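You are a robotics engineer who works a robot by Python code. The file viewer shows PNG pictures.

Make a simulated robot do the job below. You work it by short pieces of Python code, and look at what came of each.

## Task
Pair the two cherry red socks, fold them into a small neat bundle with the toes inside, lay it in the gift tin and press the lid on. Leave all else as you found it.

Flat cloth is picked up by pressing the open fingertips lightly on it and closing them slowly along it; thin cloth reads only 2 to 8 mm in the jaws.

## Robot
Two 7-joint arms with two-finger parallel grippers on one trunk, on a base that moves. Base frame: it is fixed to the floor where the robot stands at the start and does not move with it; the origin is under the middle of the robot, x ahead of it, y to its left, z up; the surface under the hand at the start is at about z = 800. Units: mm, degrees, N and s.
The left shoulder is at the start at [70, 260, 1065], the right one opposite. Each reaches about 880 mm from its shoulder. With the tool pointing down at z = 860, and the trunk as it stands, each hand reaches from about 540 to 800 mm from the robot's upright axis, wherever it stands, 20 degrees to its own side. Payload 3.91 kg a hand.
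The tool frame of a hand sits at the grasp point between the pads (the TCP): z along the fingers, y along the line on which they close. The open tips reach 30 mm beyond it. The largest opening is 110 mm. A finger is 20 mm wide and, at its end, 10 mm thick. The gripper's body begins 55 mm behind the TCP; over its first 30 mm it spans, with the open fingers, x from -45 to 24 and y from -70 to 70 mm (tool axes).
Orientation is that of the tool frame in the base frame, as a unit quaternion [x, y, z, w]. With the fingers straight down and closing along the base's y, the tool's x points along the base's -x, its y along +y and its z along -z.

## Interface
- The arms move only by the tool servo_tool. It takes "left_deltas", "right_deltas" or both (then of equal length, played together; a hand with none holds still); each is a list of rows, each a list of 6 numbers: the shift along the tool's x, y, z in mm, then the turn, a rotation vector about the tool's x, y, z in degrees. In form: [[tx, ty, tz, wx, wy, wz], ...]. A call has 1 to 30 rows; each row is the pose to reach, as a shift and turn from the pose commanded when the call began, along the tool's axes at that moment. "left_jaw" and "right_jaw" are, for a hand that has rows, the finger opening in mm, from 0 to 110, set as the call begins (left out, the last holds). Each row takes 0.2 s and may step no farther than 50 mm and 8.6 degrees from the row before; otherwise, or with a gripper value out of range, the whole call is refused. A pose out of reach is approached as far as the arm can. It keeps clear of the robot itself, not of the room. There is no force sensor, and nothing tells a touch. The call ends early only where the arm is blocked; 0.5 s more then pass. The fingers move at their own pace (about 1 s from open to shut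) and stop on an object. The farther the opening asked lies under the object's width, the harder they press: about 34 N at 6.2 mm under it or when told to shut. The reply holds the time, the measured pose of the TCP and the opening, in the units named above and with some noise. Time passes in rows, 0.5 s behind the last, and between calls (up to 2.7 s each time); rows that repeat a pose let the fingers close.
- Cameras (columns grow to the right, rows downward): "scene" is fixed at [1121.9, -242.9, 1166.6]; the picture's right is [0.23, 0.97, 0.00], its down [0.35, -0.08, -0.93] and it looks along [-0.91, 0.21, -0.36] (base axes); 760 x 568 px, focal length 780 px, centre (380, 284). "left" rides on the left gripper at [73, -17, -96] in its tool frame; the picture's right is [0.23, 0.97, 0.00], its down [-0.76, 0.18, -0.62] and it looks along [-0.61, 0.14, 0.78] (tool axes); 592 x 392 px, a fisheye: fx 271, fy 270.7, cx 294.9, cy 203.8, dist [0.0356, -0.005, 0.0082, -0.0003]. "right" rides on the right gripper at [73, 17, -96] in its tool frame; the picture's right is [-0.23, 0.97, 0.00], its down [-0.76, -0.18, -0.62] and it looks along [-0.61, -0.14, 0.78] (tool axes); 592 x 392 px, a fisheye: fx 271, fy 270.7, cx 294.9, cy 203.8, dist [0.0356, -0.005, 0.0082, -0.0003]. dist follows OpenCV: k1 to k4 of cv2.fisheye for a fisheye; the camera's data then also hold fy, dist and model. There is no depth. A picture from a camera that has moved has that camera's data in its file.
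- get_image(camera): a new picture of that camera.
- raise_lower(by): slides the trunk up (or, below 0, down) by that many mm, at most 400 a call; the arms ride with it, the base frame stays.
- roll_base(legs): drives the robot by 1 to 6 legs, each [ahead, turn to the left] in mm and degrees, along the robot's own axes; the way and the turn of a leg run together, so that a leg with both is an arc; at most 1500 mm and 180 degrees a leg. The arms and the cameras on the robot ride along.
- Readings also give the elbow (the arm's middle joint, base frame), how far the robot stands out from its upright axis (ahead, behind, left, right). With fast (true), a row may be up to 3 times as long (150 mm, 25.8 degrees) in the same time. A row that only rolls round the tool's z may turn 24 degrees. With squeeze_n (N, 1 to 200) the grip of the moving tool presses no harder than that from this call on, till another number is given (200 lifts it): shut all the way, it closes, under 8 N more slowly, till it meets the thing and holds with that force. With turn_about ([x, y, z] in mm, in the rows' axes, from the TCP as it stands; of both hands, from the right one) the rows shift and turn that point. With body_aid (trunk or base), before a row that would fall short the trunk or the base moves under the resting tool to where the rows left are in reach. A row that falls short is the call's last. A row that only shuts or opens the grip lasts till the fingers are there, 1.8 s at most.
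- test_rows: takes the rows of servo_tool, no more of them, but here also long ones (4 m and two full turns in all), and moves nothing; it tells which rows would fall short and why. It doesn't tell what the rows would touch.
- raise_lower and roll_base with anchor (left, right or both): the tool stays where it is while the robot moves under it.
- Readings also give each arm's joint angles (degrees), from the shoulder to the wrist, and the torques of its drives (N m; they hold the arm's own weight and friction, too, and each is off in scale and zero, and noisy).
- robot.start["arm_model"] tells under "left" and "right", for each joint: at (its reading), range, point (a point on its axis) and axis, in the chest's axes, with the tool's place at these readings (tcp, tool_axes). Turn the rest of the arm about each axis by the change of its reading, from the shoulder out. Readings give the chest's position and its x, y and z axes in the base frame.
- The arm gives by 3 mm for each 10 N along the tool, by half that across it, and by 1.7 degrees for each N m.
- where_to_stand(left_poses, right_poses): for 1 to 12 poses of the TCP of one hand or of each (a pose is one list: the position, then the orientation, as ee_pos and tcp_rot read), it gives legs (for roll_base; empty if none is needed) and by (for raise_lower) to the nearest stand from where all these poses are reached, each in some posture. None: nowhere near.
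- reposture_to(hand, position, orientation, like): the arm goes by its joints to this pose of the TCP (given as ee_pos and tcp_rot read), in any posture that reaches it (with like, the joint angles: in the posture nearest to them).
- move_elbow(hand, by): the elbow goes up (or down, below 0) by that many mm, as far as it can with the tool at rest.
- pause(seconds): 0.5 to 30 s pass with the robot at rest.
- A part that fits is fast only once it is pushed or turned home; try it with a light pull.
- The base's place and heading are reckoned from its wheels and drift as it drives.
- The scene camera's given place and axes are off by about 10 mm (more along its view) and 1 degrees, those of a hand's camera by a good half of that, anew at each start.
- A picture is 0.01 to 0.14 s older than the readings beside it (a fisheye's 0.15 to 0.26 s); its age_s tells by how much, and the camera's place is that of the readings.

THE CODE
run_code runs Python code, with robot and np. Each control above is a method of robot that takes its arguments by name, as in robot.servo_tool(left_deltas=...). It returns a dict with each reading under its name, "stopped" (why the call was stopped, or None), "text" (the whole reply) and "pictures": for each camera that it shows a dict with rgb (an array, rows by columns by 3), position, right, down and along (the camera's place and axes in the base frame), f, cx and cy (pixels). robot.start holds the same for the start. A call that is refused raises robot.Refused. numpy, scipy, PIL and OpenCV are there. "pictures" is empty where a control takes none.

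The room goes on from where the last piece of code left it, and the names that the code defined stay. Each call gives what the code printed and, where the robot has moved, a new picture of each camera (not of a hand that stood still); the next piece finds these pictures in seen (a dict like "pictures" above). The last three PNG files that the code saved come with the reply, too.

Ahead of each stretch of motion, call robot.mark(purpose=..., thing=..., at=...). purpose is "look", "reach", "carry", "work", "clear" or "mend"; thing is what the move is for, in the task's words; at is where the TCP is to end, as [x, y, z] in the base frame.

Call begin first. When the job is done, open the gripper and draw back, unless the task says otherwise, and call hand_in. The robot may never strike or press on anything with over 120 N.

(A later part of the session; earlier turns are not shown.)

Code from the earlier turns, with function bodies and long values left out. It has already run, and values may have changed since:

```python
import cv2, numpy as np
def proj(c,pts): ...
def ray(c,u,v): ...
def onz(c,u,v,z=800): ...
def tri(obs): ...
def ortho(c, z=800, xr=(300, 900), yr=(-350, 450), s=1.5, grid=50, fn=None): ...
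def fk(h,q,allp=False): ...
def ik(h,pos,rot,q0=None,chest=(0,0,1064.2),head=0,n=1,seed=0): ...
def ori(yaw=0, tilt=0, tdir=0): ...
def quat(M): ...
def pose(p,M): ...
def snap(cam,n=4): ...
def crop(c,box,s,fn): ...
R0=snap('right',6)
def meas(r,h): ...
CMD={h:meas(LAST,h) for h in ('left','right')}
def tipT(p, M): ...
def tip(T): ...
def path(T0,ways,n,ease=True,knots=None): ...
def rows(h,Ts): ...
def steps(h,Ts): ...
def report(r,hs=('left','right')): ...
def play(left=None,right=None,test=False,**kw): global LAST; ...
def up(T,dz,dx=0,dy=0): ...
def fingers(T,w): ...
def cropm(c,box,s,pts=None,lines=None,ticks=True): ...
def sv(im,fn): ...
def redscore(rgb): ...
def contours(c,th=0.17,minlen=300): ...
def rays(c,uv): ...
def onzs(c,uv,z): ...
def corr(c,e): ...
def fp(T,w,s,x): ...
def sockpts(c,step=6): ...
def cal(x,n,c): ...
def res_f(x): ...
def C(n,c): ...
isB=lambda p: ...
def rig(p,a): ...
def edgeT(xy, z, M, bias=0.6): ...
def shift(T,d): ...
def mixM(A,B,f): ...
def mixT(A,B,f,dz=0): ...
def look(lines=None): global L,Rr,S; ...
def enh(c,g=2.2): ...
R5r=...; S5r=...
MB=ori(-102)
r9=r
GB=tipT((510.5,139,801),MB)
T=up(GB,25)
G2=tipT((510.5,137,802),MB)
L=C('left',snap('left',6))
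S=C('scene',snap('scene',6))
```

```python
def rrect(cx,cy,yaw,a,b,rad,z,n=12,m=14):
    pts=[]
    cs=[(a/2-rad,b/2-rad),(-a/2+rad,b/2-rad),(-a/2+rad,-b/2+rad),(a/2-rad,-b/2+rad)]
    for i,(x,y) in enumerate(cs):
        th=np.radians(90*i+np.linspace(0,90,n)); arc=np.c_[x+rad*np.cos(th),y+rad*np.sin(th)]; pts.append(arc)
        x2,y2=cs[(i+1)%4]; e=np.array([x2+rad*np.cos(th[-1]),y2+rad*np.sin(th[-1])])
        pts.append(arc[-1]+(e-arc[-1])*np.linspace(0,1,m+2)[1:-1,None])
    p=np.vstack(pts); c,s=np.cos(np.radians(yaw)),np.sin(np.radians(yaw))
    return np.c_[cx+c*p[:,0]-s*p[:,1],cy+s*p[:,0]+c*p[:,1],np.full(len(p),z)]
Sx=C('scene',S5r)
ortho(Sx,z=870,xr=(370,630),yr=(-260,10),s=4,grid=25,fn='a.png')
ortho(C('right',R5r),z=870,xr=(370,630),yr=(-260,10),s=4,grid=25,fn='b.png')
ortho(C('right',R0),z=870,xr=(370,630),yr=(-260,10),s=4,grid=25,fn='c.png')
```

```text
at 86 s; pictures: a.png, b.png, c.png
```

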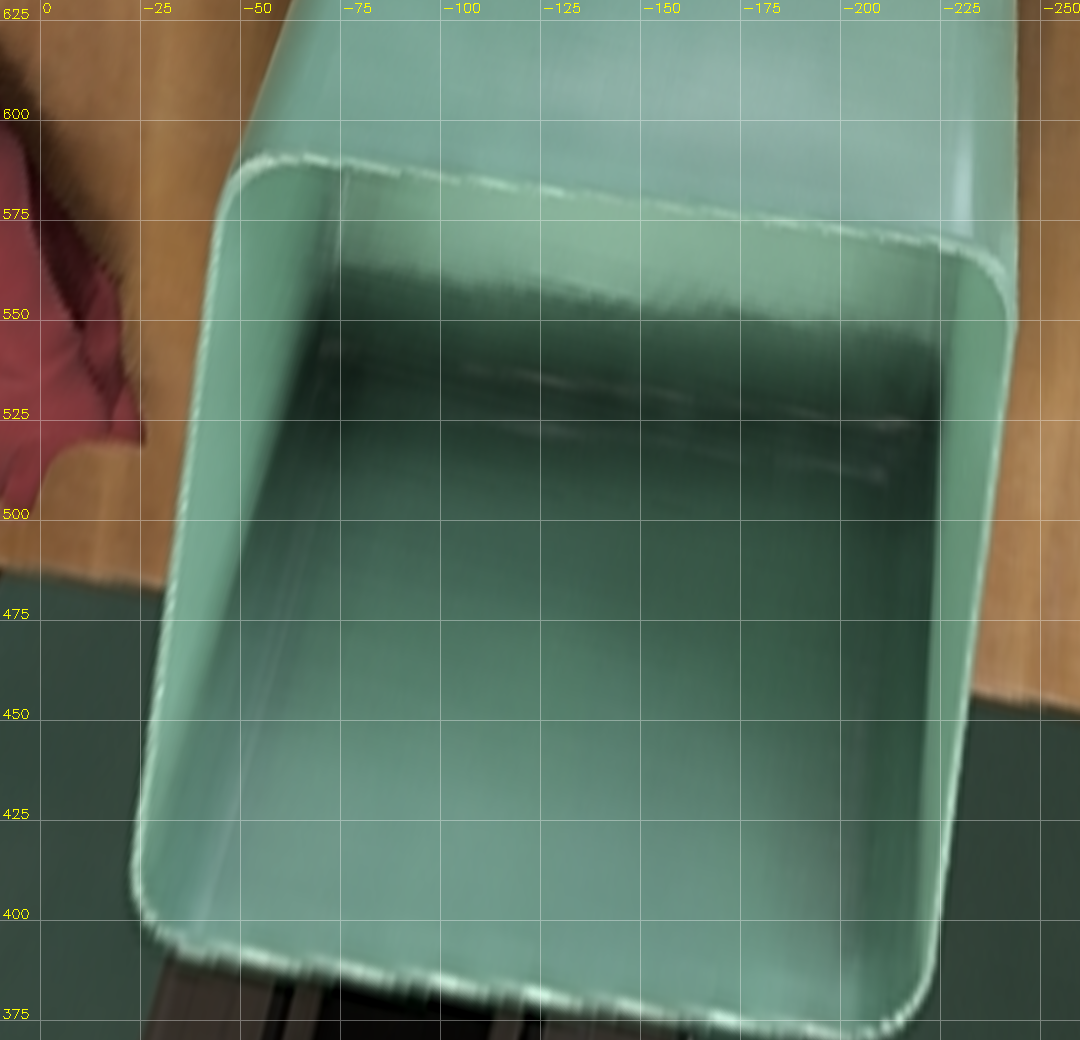

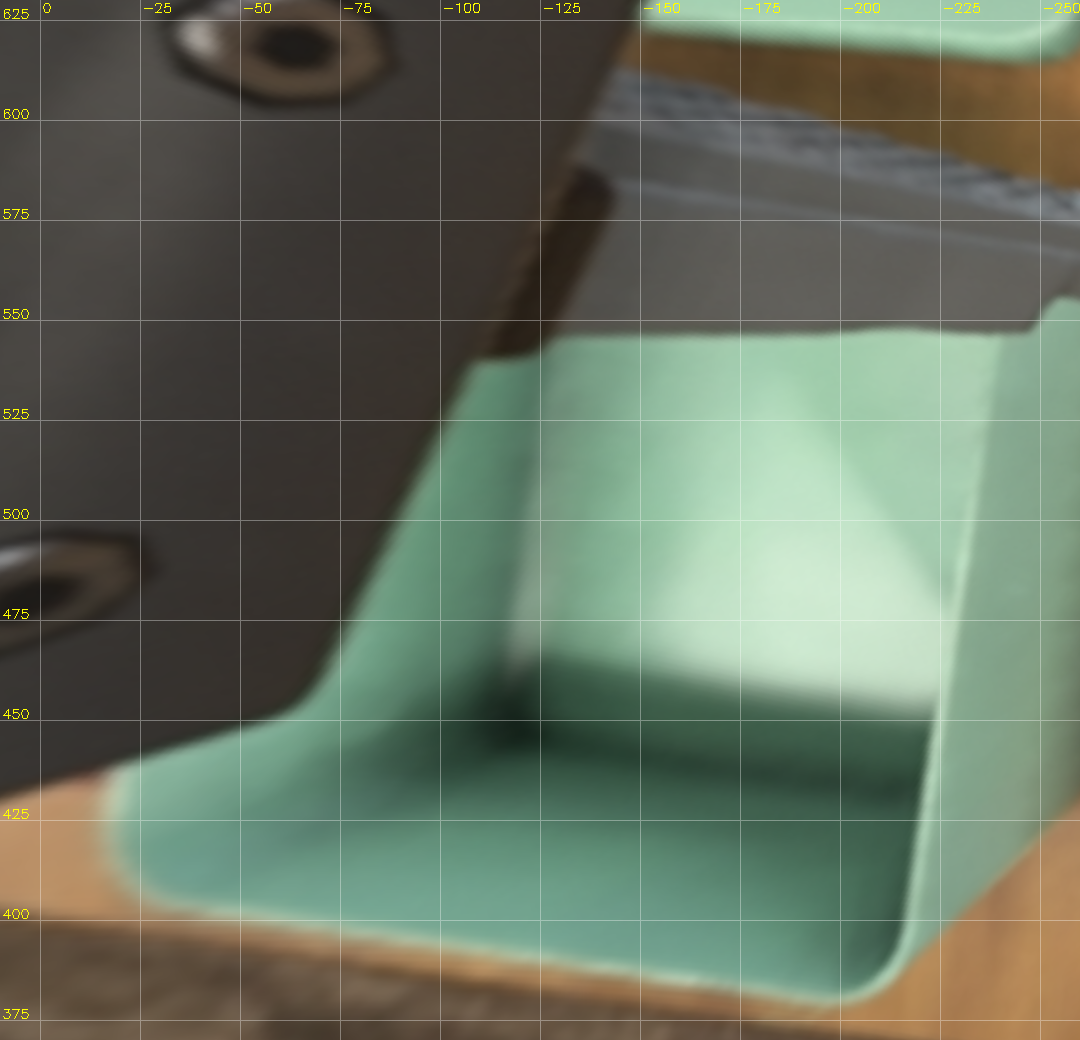

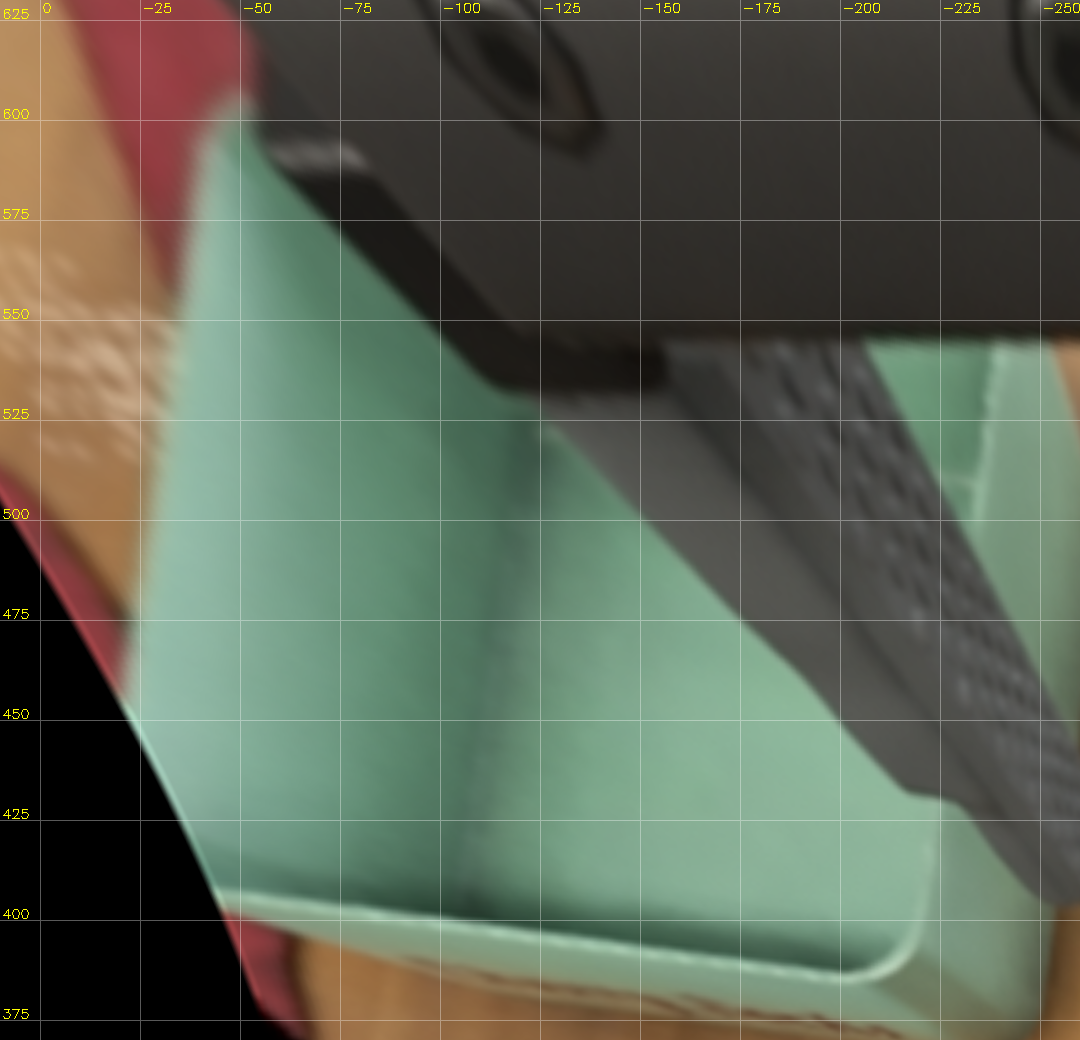

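```python
MI=ori(-102)
ways=[tipT((510,128,880),MB),tipT((506,70,940),MB),tipT((497,-50,945),MI),tipT((494,-106,925),MI)]
pl=path(CMD['left'],ways,19)
t=play(pl+[tipT((494,-108,804),MI)],test=True); print(steps('left',pl))
if 'every row' in t['text']:
    robot.mark(purpose='carry',thing='sock bundle to the gift tin',at=[494,-108,835])
    r=play(pl,squeeze_n=8)
    r10=r; L10r=snap('left',8); L=C('left',L10r); S10r=snap('scene',6); S=C('scene',S10r)
    sv(cropm(S,(200,180,520,490),3),'a.png')
```

```text
left steps (np.float64(121.0), np.float64(0.0))
every row is in reach
(np.float64(27.4), np.float64(0.0))
t 90.3 stopped None
left tcp [ 494.9 -107.8  955.9] tip [ 494.9 -107.8  925.9] meas-cmd [ 0.9 -1.8  0.9] [0.   0.   0.23] w 18.3 q [126, -19, -116, 72, -64, 43, 82] tq [19.04, 7.47, 5.38, -4.22, 0.08, -0.05, 0.07]
at 90 s; pictures: scene, left, a.png
```

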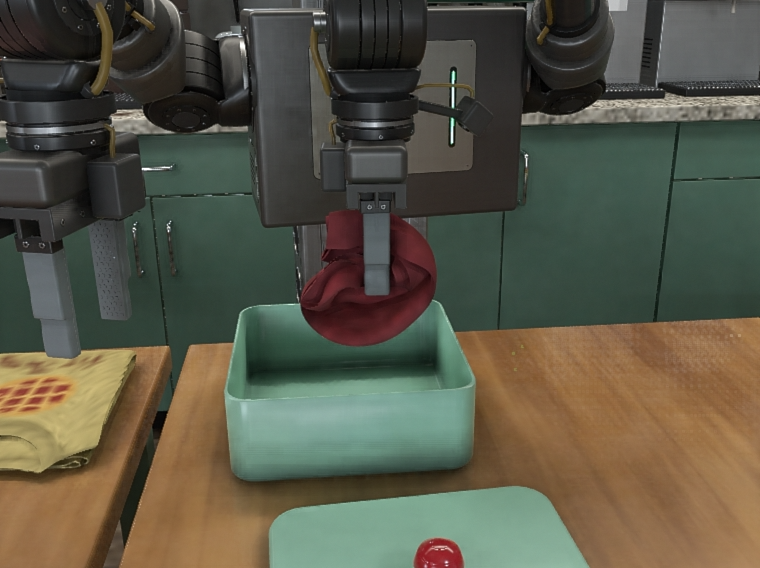

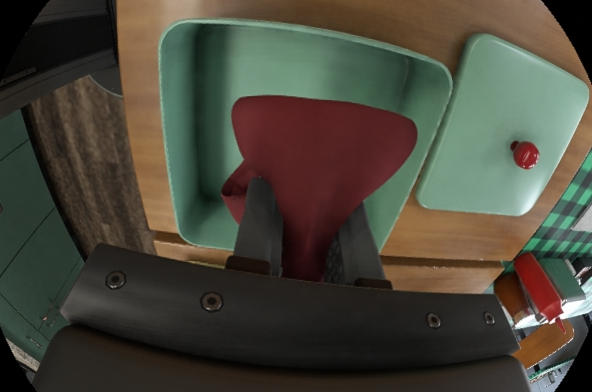

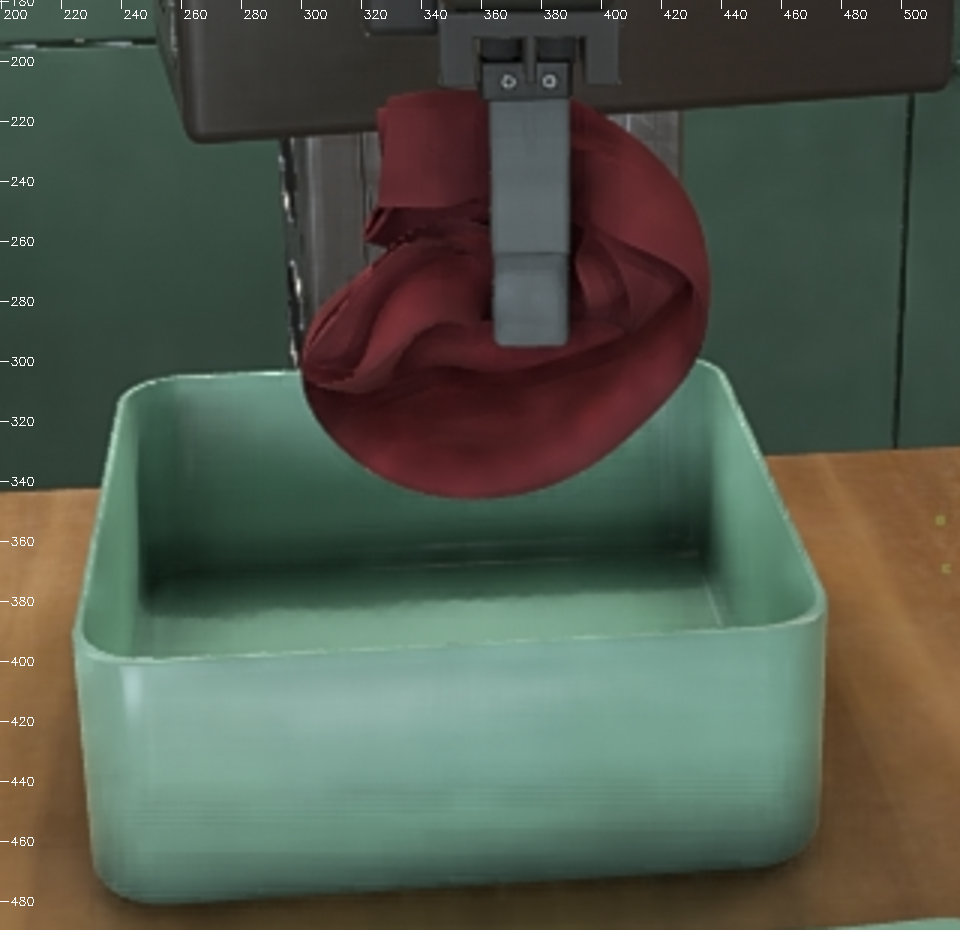

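```python
CMD['left']=mixT(CMD['left'],meas(r10,'left'),.7)
GI=tipT((493,-109,806),MI)
pl=path(CMD['left'],[up(GI,35),GI],13,knots=[.55,1])
t=play(pl,test=True)
robot.mark(purpose='carry',thing='sock bundle into the gift tin',at=GI[0].round().tolist())
r=play(pl)
L=C('left',snap('left',6)); S=C('scene',snap('scene',6))
sv(cropm(enh(S,2),(220,270,490,420),4),'a.png'); sv(cropm(enh(L,2.5),(160,50,440,260),4),'b.png')
```

```text
left steps (np.float64(17.2), np.float64(0.0))
every row is in reach
t 93.1 stopped None
left tcp [ 493.  -109.   838.7] tip [ 493.  -109.1  808.7] meas-cmd [0.  0.  2.7] [-0.16  0.02  0.07] w 18.4 q [113, -20, -119, 75, -58, 30, 86] tq [16.77, 4.81, 4.09, -1.74, -0.21, -0.07, -0.01]
at 93 s; pictures: scene, left, a.png, b.png
```

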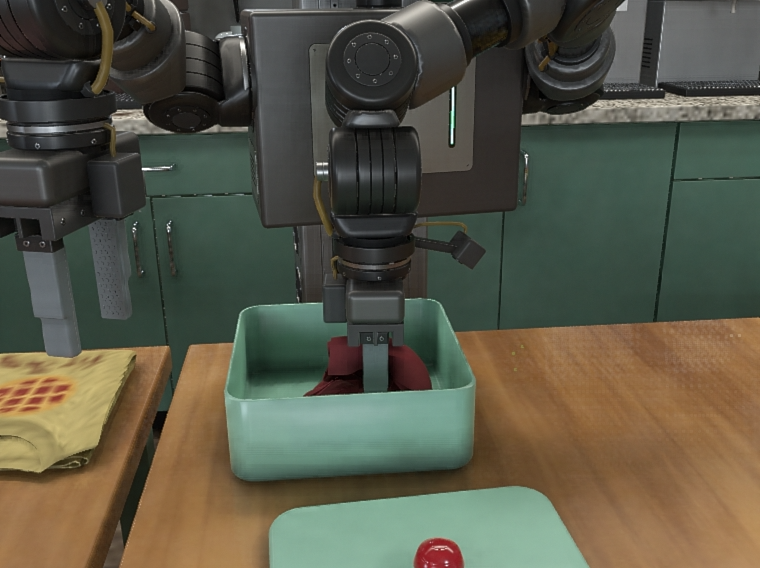

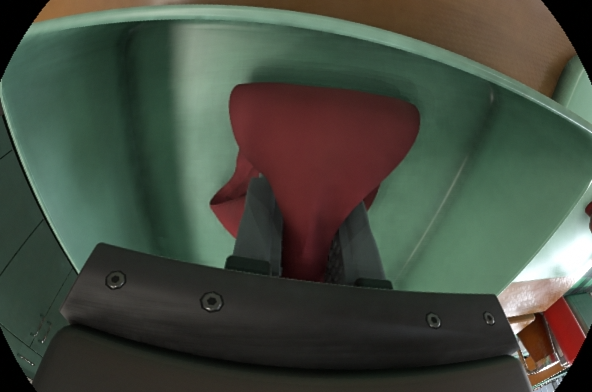

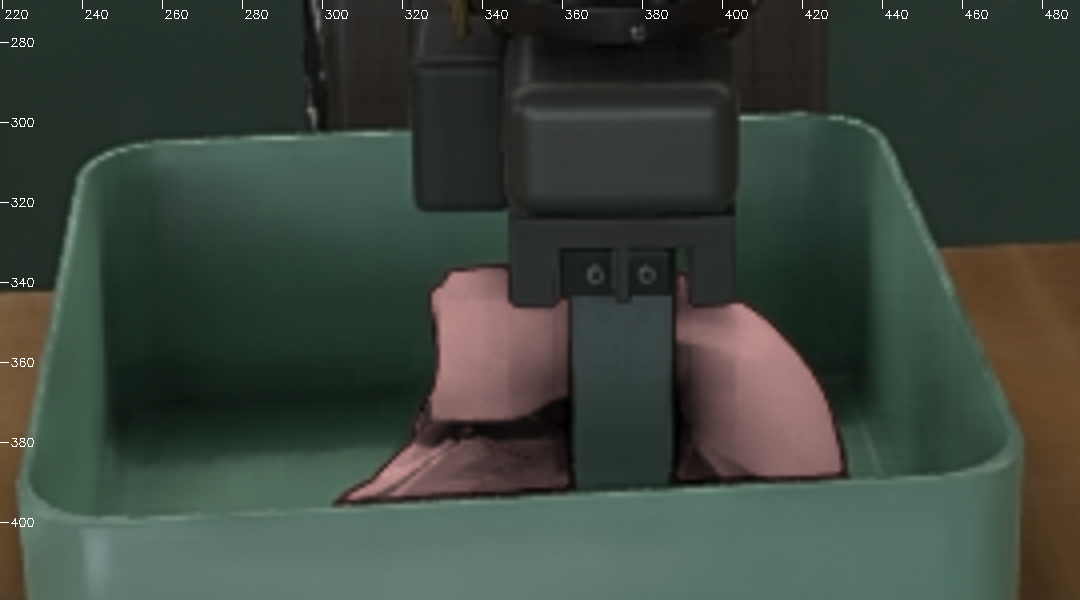

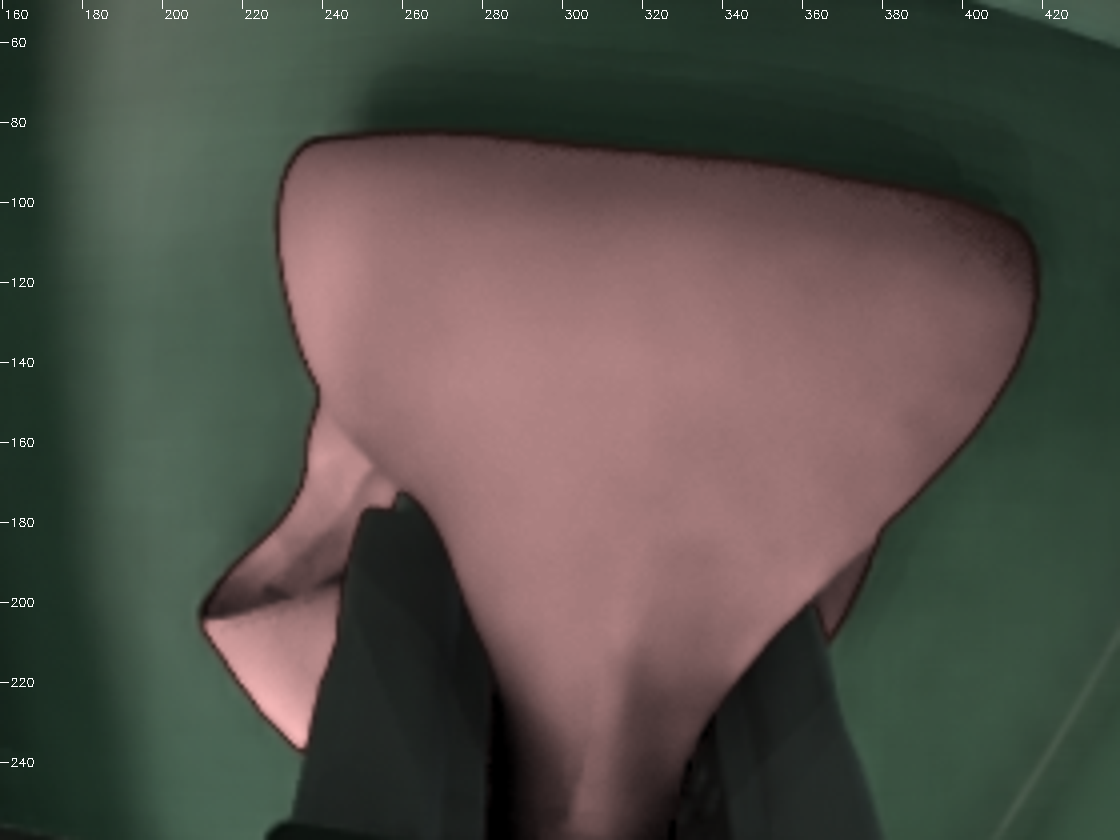

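```python
robot.mark(purpose='clear',thing='sock bundle in the gift tin',at=up(GI,1.5)[0].round().tolist())
r=play([up(GI,1),up(GI,1.5),up(GI,1.5)],left_jaw=104,squeeze_n=8)
L=C('left',snap('left',6)); S=C('scene',snap('scene',6))
sv(cropm(enh(S,2),(220,270,490,420),4),'a.png'); sv(cropm(enh(L,2.5),(160,50,460,290),4),'b.png')
```

```text
t 94.2 stopped None
left tcp [ 492.9 -108.5  838.5] tip [ 492.7 -108.6  808.5] meas-cmd [-0.1  0.5  1. ] [-0.2   0.43  0.23] w 103.5 q [113, -20, -119, 75, -58, 31, 86] tq [18.24, 3.56, 4.86, -2.4, -0.08, -0.06, -0.02]
at 95 s; pictures: scene, left, a.png, b.png
```

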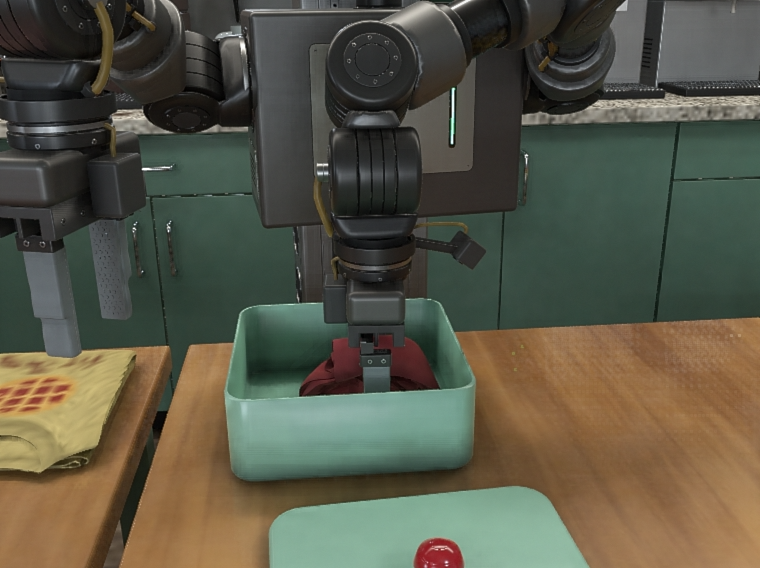

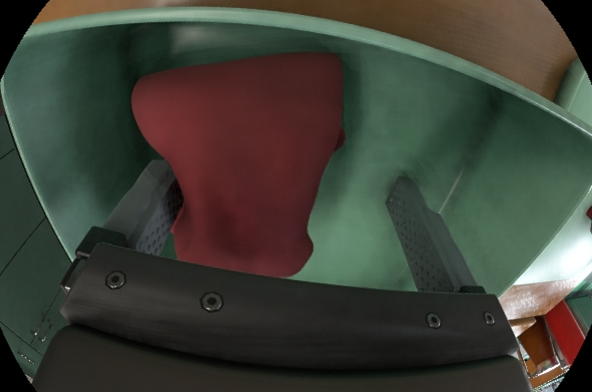

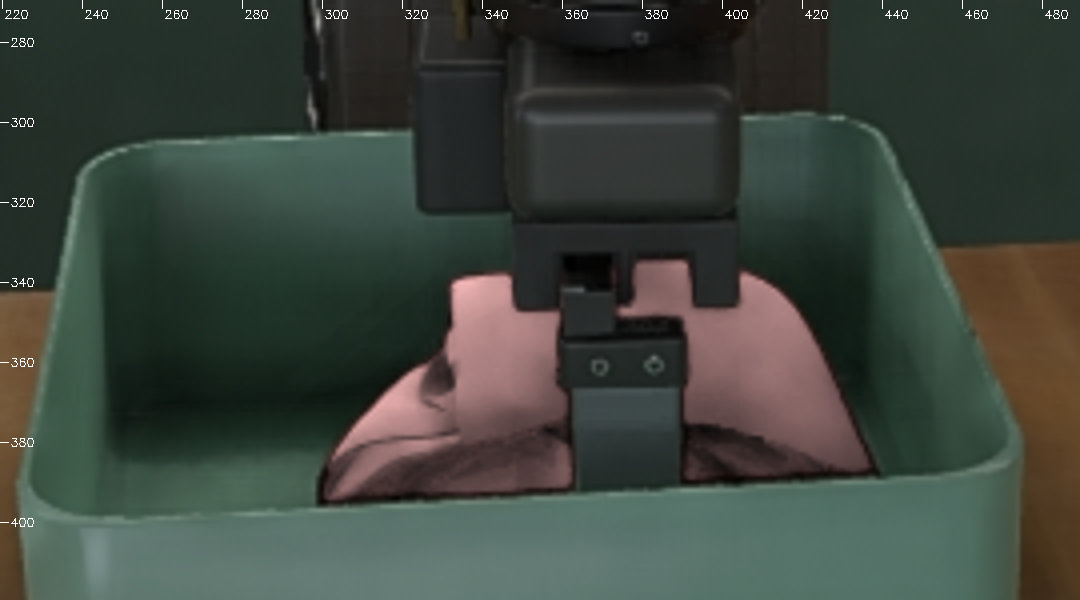

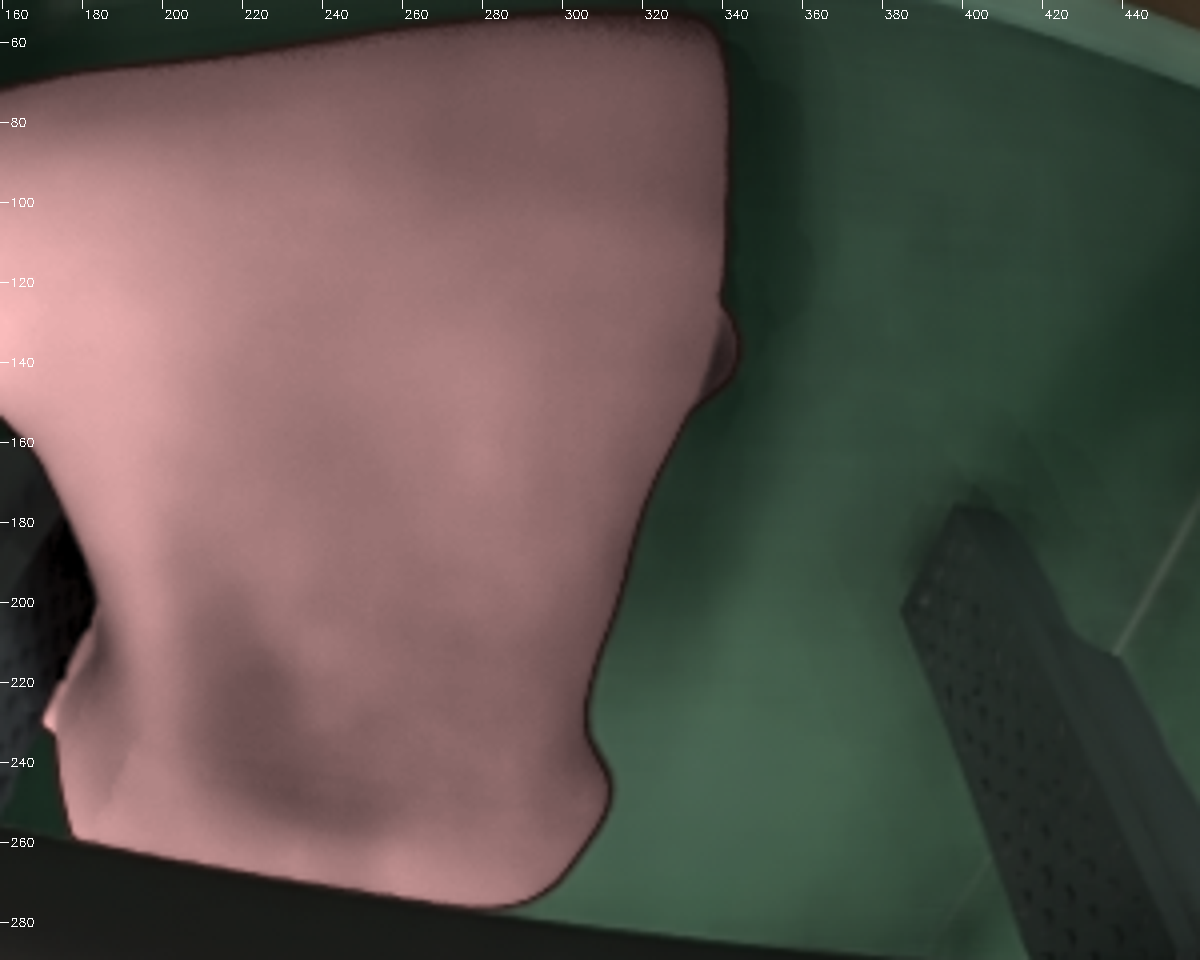

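```python
T=tipT((484,-105,895),MI)
pl=path(CMD['left'],[shift(CMD['left'],[-1,0,6]),shift(CMD['left'],[-8,1,25]),T],10,knots=[.15,.4,1])
robot.mark(purpose='clear',thing='sock bundle in the gift tin',at=T[0].round().tolist())
r=play(pl)
r11=r; L11r=snap('left',8); L=C('left',L11r); S11r=snap('scene',8); S=C('scene',S11r); Rr=C('right',snap('right',6))
sv(cropm(enh(S,2),(260,310,460,410),6),'a.png'); sv(cropm(enh(L,2.5),(160,20,420,260),4),'b.png'); sv(cropm(enh(Rr,2.5),(380,80,560,260),5),'c.png')
```

```text
t 97.0 stopped None
left tcp [ 482.9 -104.8  924.8] tip [ 482.8 -104.9  894.8] meas-cmd [-1.1  0.2 -0.2] [-0.14  0.18  0.07] w 103.8 q [123, -18, -115, 77, -62, 38, 86] tq [19.32, 6.92, 5.83, -3.79, -0.07, 0.12, 0.01]
at 97 s; pictures: scene, left, a.png, b.png, c.png
```

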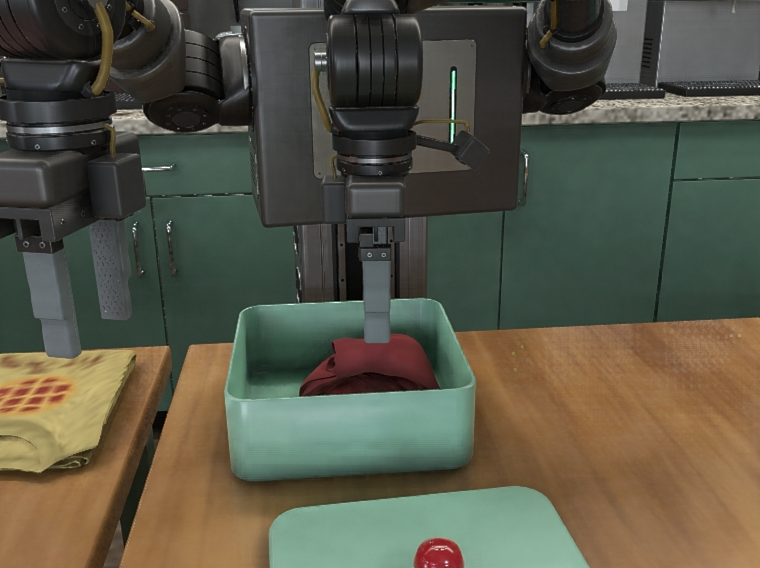

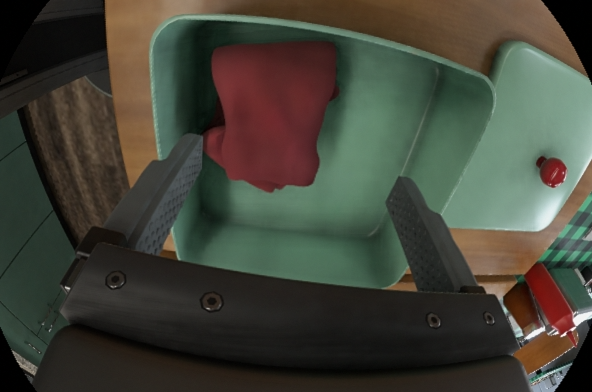

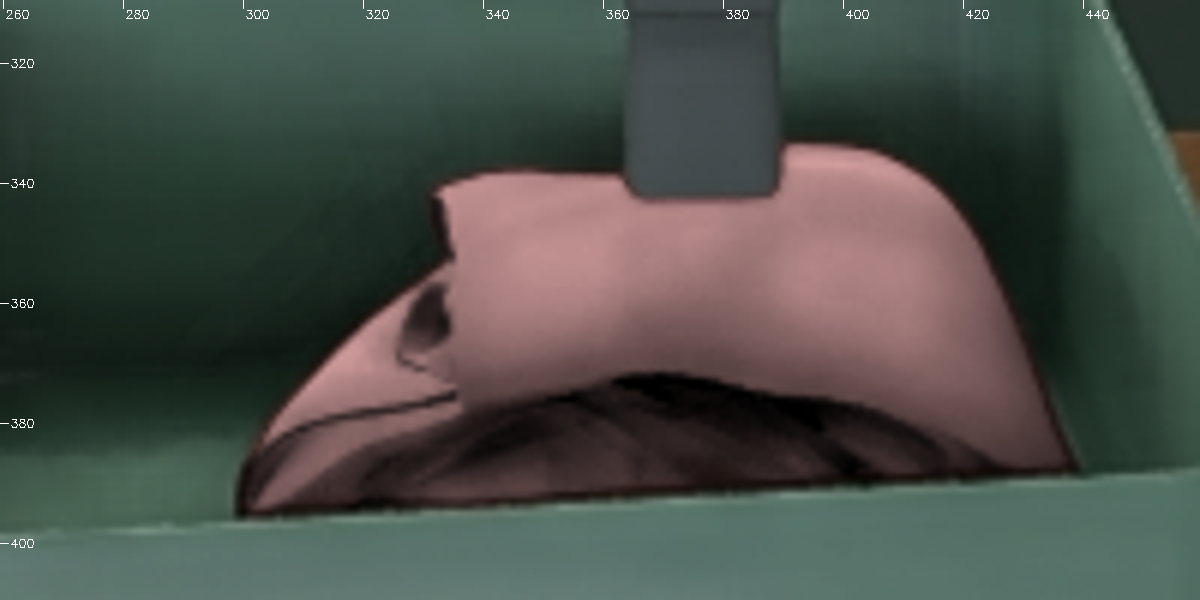

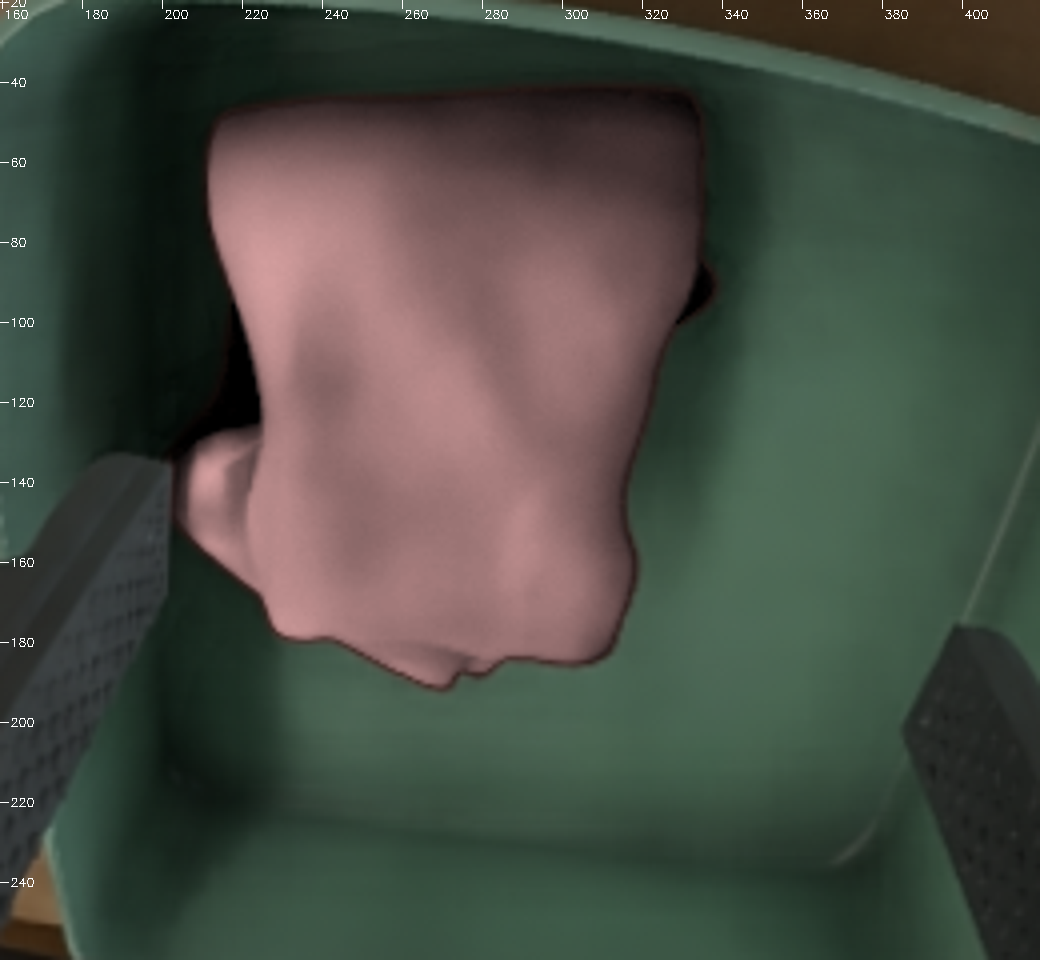

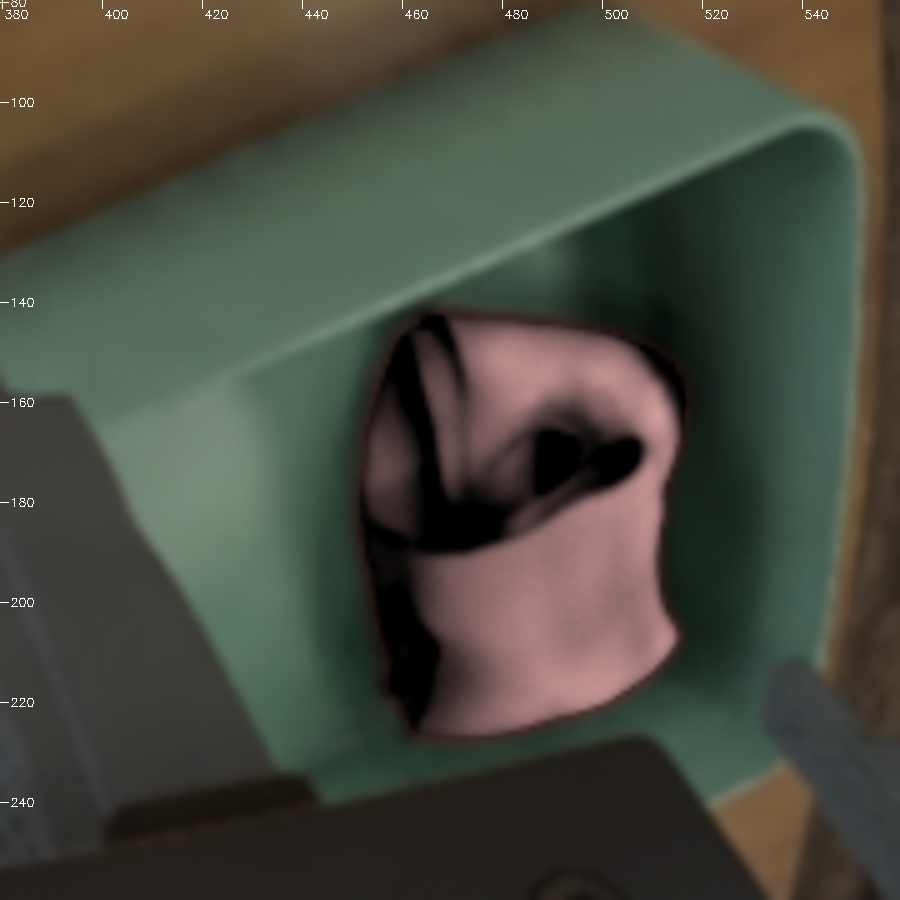

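```python
S=C('scene',snap('scene',14)); L=C('left',snap('left',14)); Rr=C('right',snap('right',14))
def T3(*obs):
    p,e=tri(obs); print([o[1:] for o in obs],p.round(),np.round(e,1)); return p
T3((S,326,369),(L,279,189)); T3((S,326,369),(L,279,189),(Rr,479,174))
T3((S,335,377),(L,314,183),(Rr,461,189))
T3((S,331,342),(L,229,179),(Rr,507,168))
T3((S,299,392),(L,270,192),(Rr,465,142))
T3((L,213,50),(Rr,515,207)); T3((L,334,45),(Rr,462,226))
T3((L,203,146),(Rr,516,158))
sv(cropm(enh(S,1.6),(290,325,380,400),12),'a.png'); sv(cropm(enh(Rr,1.6),(445,135,525,235),10),'b.png'); ortho(enh(L,2),z=835,xr=(385,600),yr=(-240,-20),s=4,grid=25,fn='c.png')
```

```text
[(326, 369), (279, 189)] [ 467. -152.  840.] [2.4 2.4]
[(326, 369), (279, 189), (479, 174)] [ 468. -151.  841.] [2.2 2.8 1.1]
[(335, 377), (314, 183), (461, 189)] [ 495. -146.  843.] [0.1 1.3 1.4]
[(331, 342), (229, 179), (507, 168)] [ 432. -140.  848.] [1.2 2.2 2.9]
[(299, 392), (270, 192), (465, 142)] [ 460. -176.  813.] [1.1 3.7 4. ]
[(213, 50), (515, 207)] [425. -49. 835.] [0. 0.]
[(334, 45), (462, 226)] [504. -48. 816.] [1. 1.]
[(203, 146), (516, 158)] [ 406. -124.  825.] [1.1 1.1]
at 97 s; pictures: a.png, b.png, c.png
```

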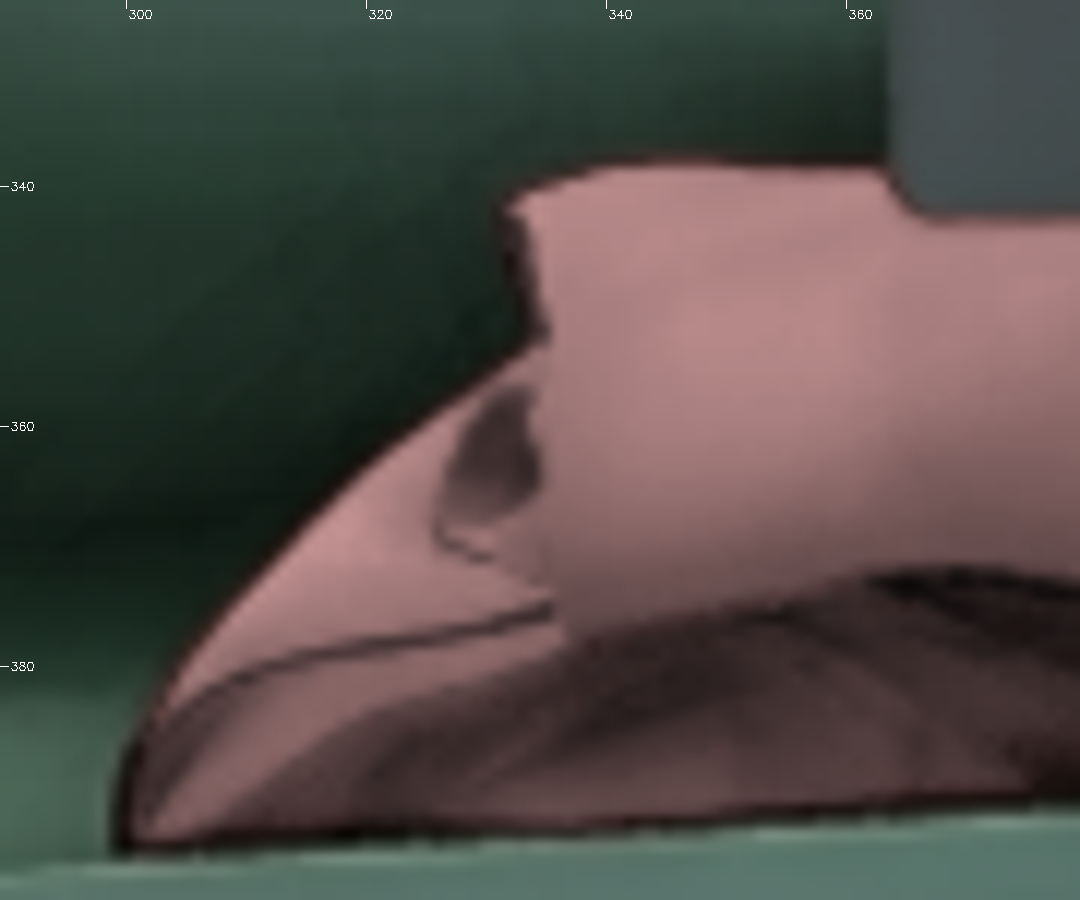

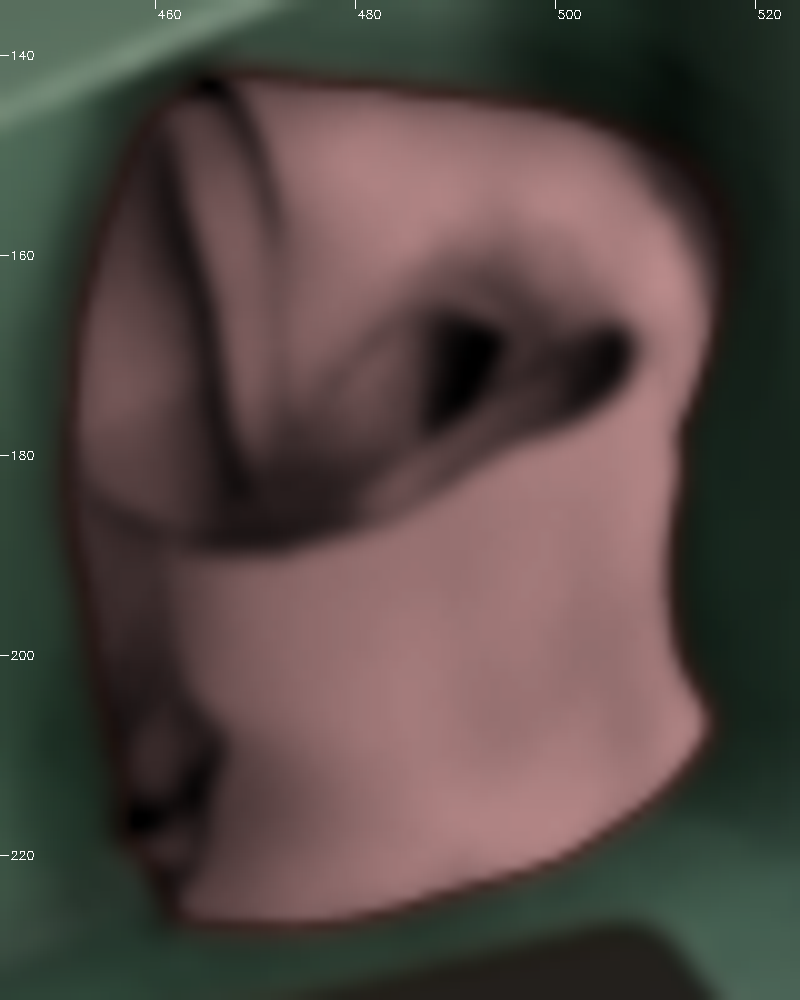

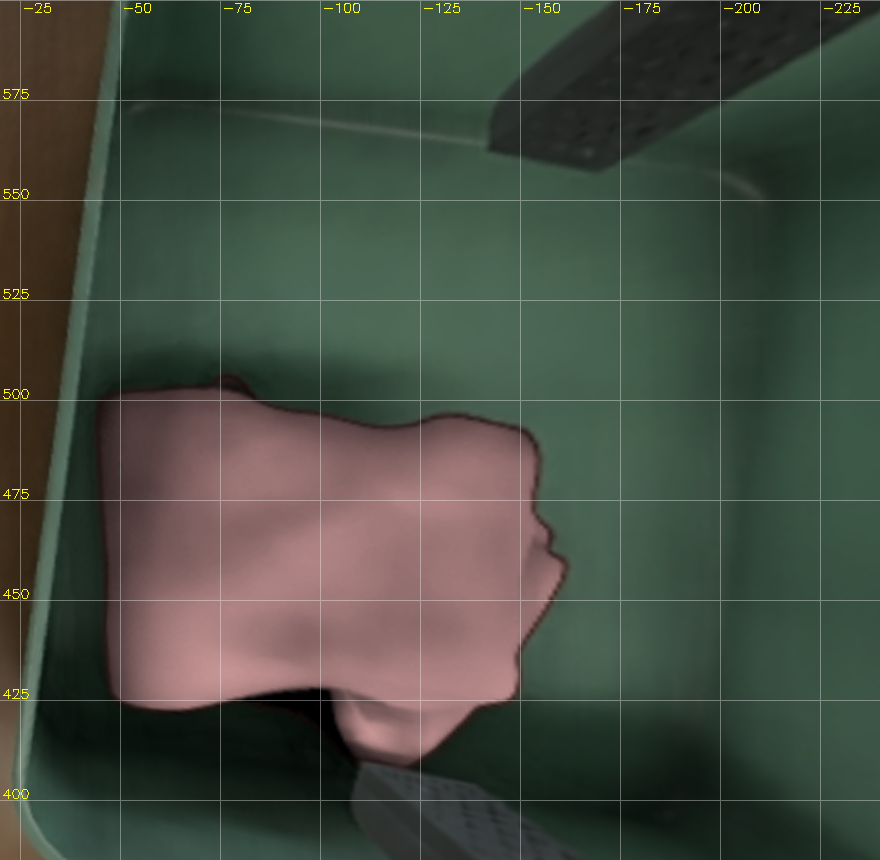

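```python
CMD['left']=mixT(CMD['left'],meas(r11,'left'),.7)
MP=ori(-95)
T=tipT((462,-118,826),MP)
pl=path(CMD['left'],[tipT((464,-116,865),MP),T],14,knots=[.5,1])
t=play(pl,test=True)
if 'every row' in t['text']:
    robot.mark(purpose='work',thing='pat the sock bundle flat in the tin',at=T[0].round().tolist())
    r=play(pl,left_jaw=6,squeeze_n=200)
    L=C('left',snap('left',8)); S=C('scene',snap('scene',8)); Rr=C('right',snap('right',8))
    sv(cropm(enh(S,2),(260,310,460,410),6),'a.png'); sv(cropm(enh(L,2.5),(160,20,460,290),4),'b.png'); sv(cropm(enh(Rr,1.6),(435,125,535,235),8),'c.png')
```

```text
left steps (np.float64(7.5), np.float64(1.3))
every row is in reach
t 100.1 stopped None
left tcp [ 461.8 -118.7  856. ] tip [ 461.8 -118.7  826. ] meas-cmd [-0.2 -0.7  0. ] [0.   0.   0.06] w 5.9 q [114, -20, -114, 80, -62, 28, 97] tq [18.33, 4.63, 5.7, -2.77, 0.03, 0.07, -0.01]
at 100 s; pictures: scene, left, a.png, b.png, c.png
```

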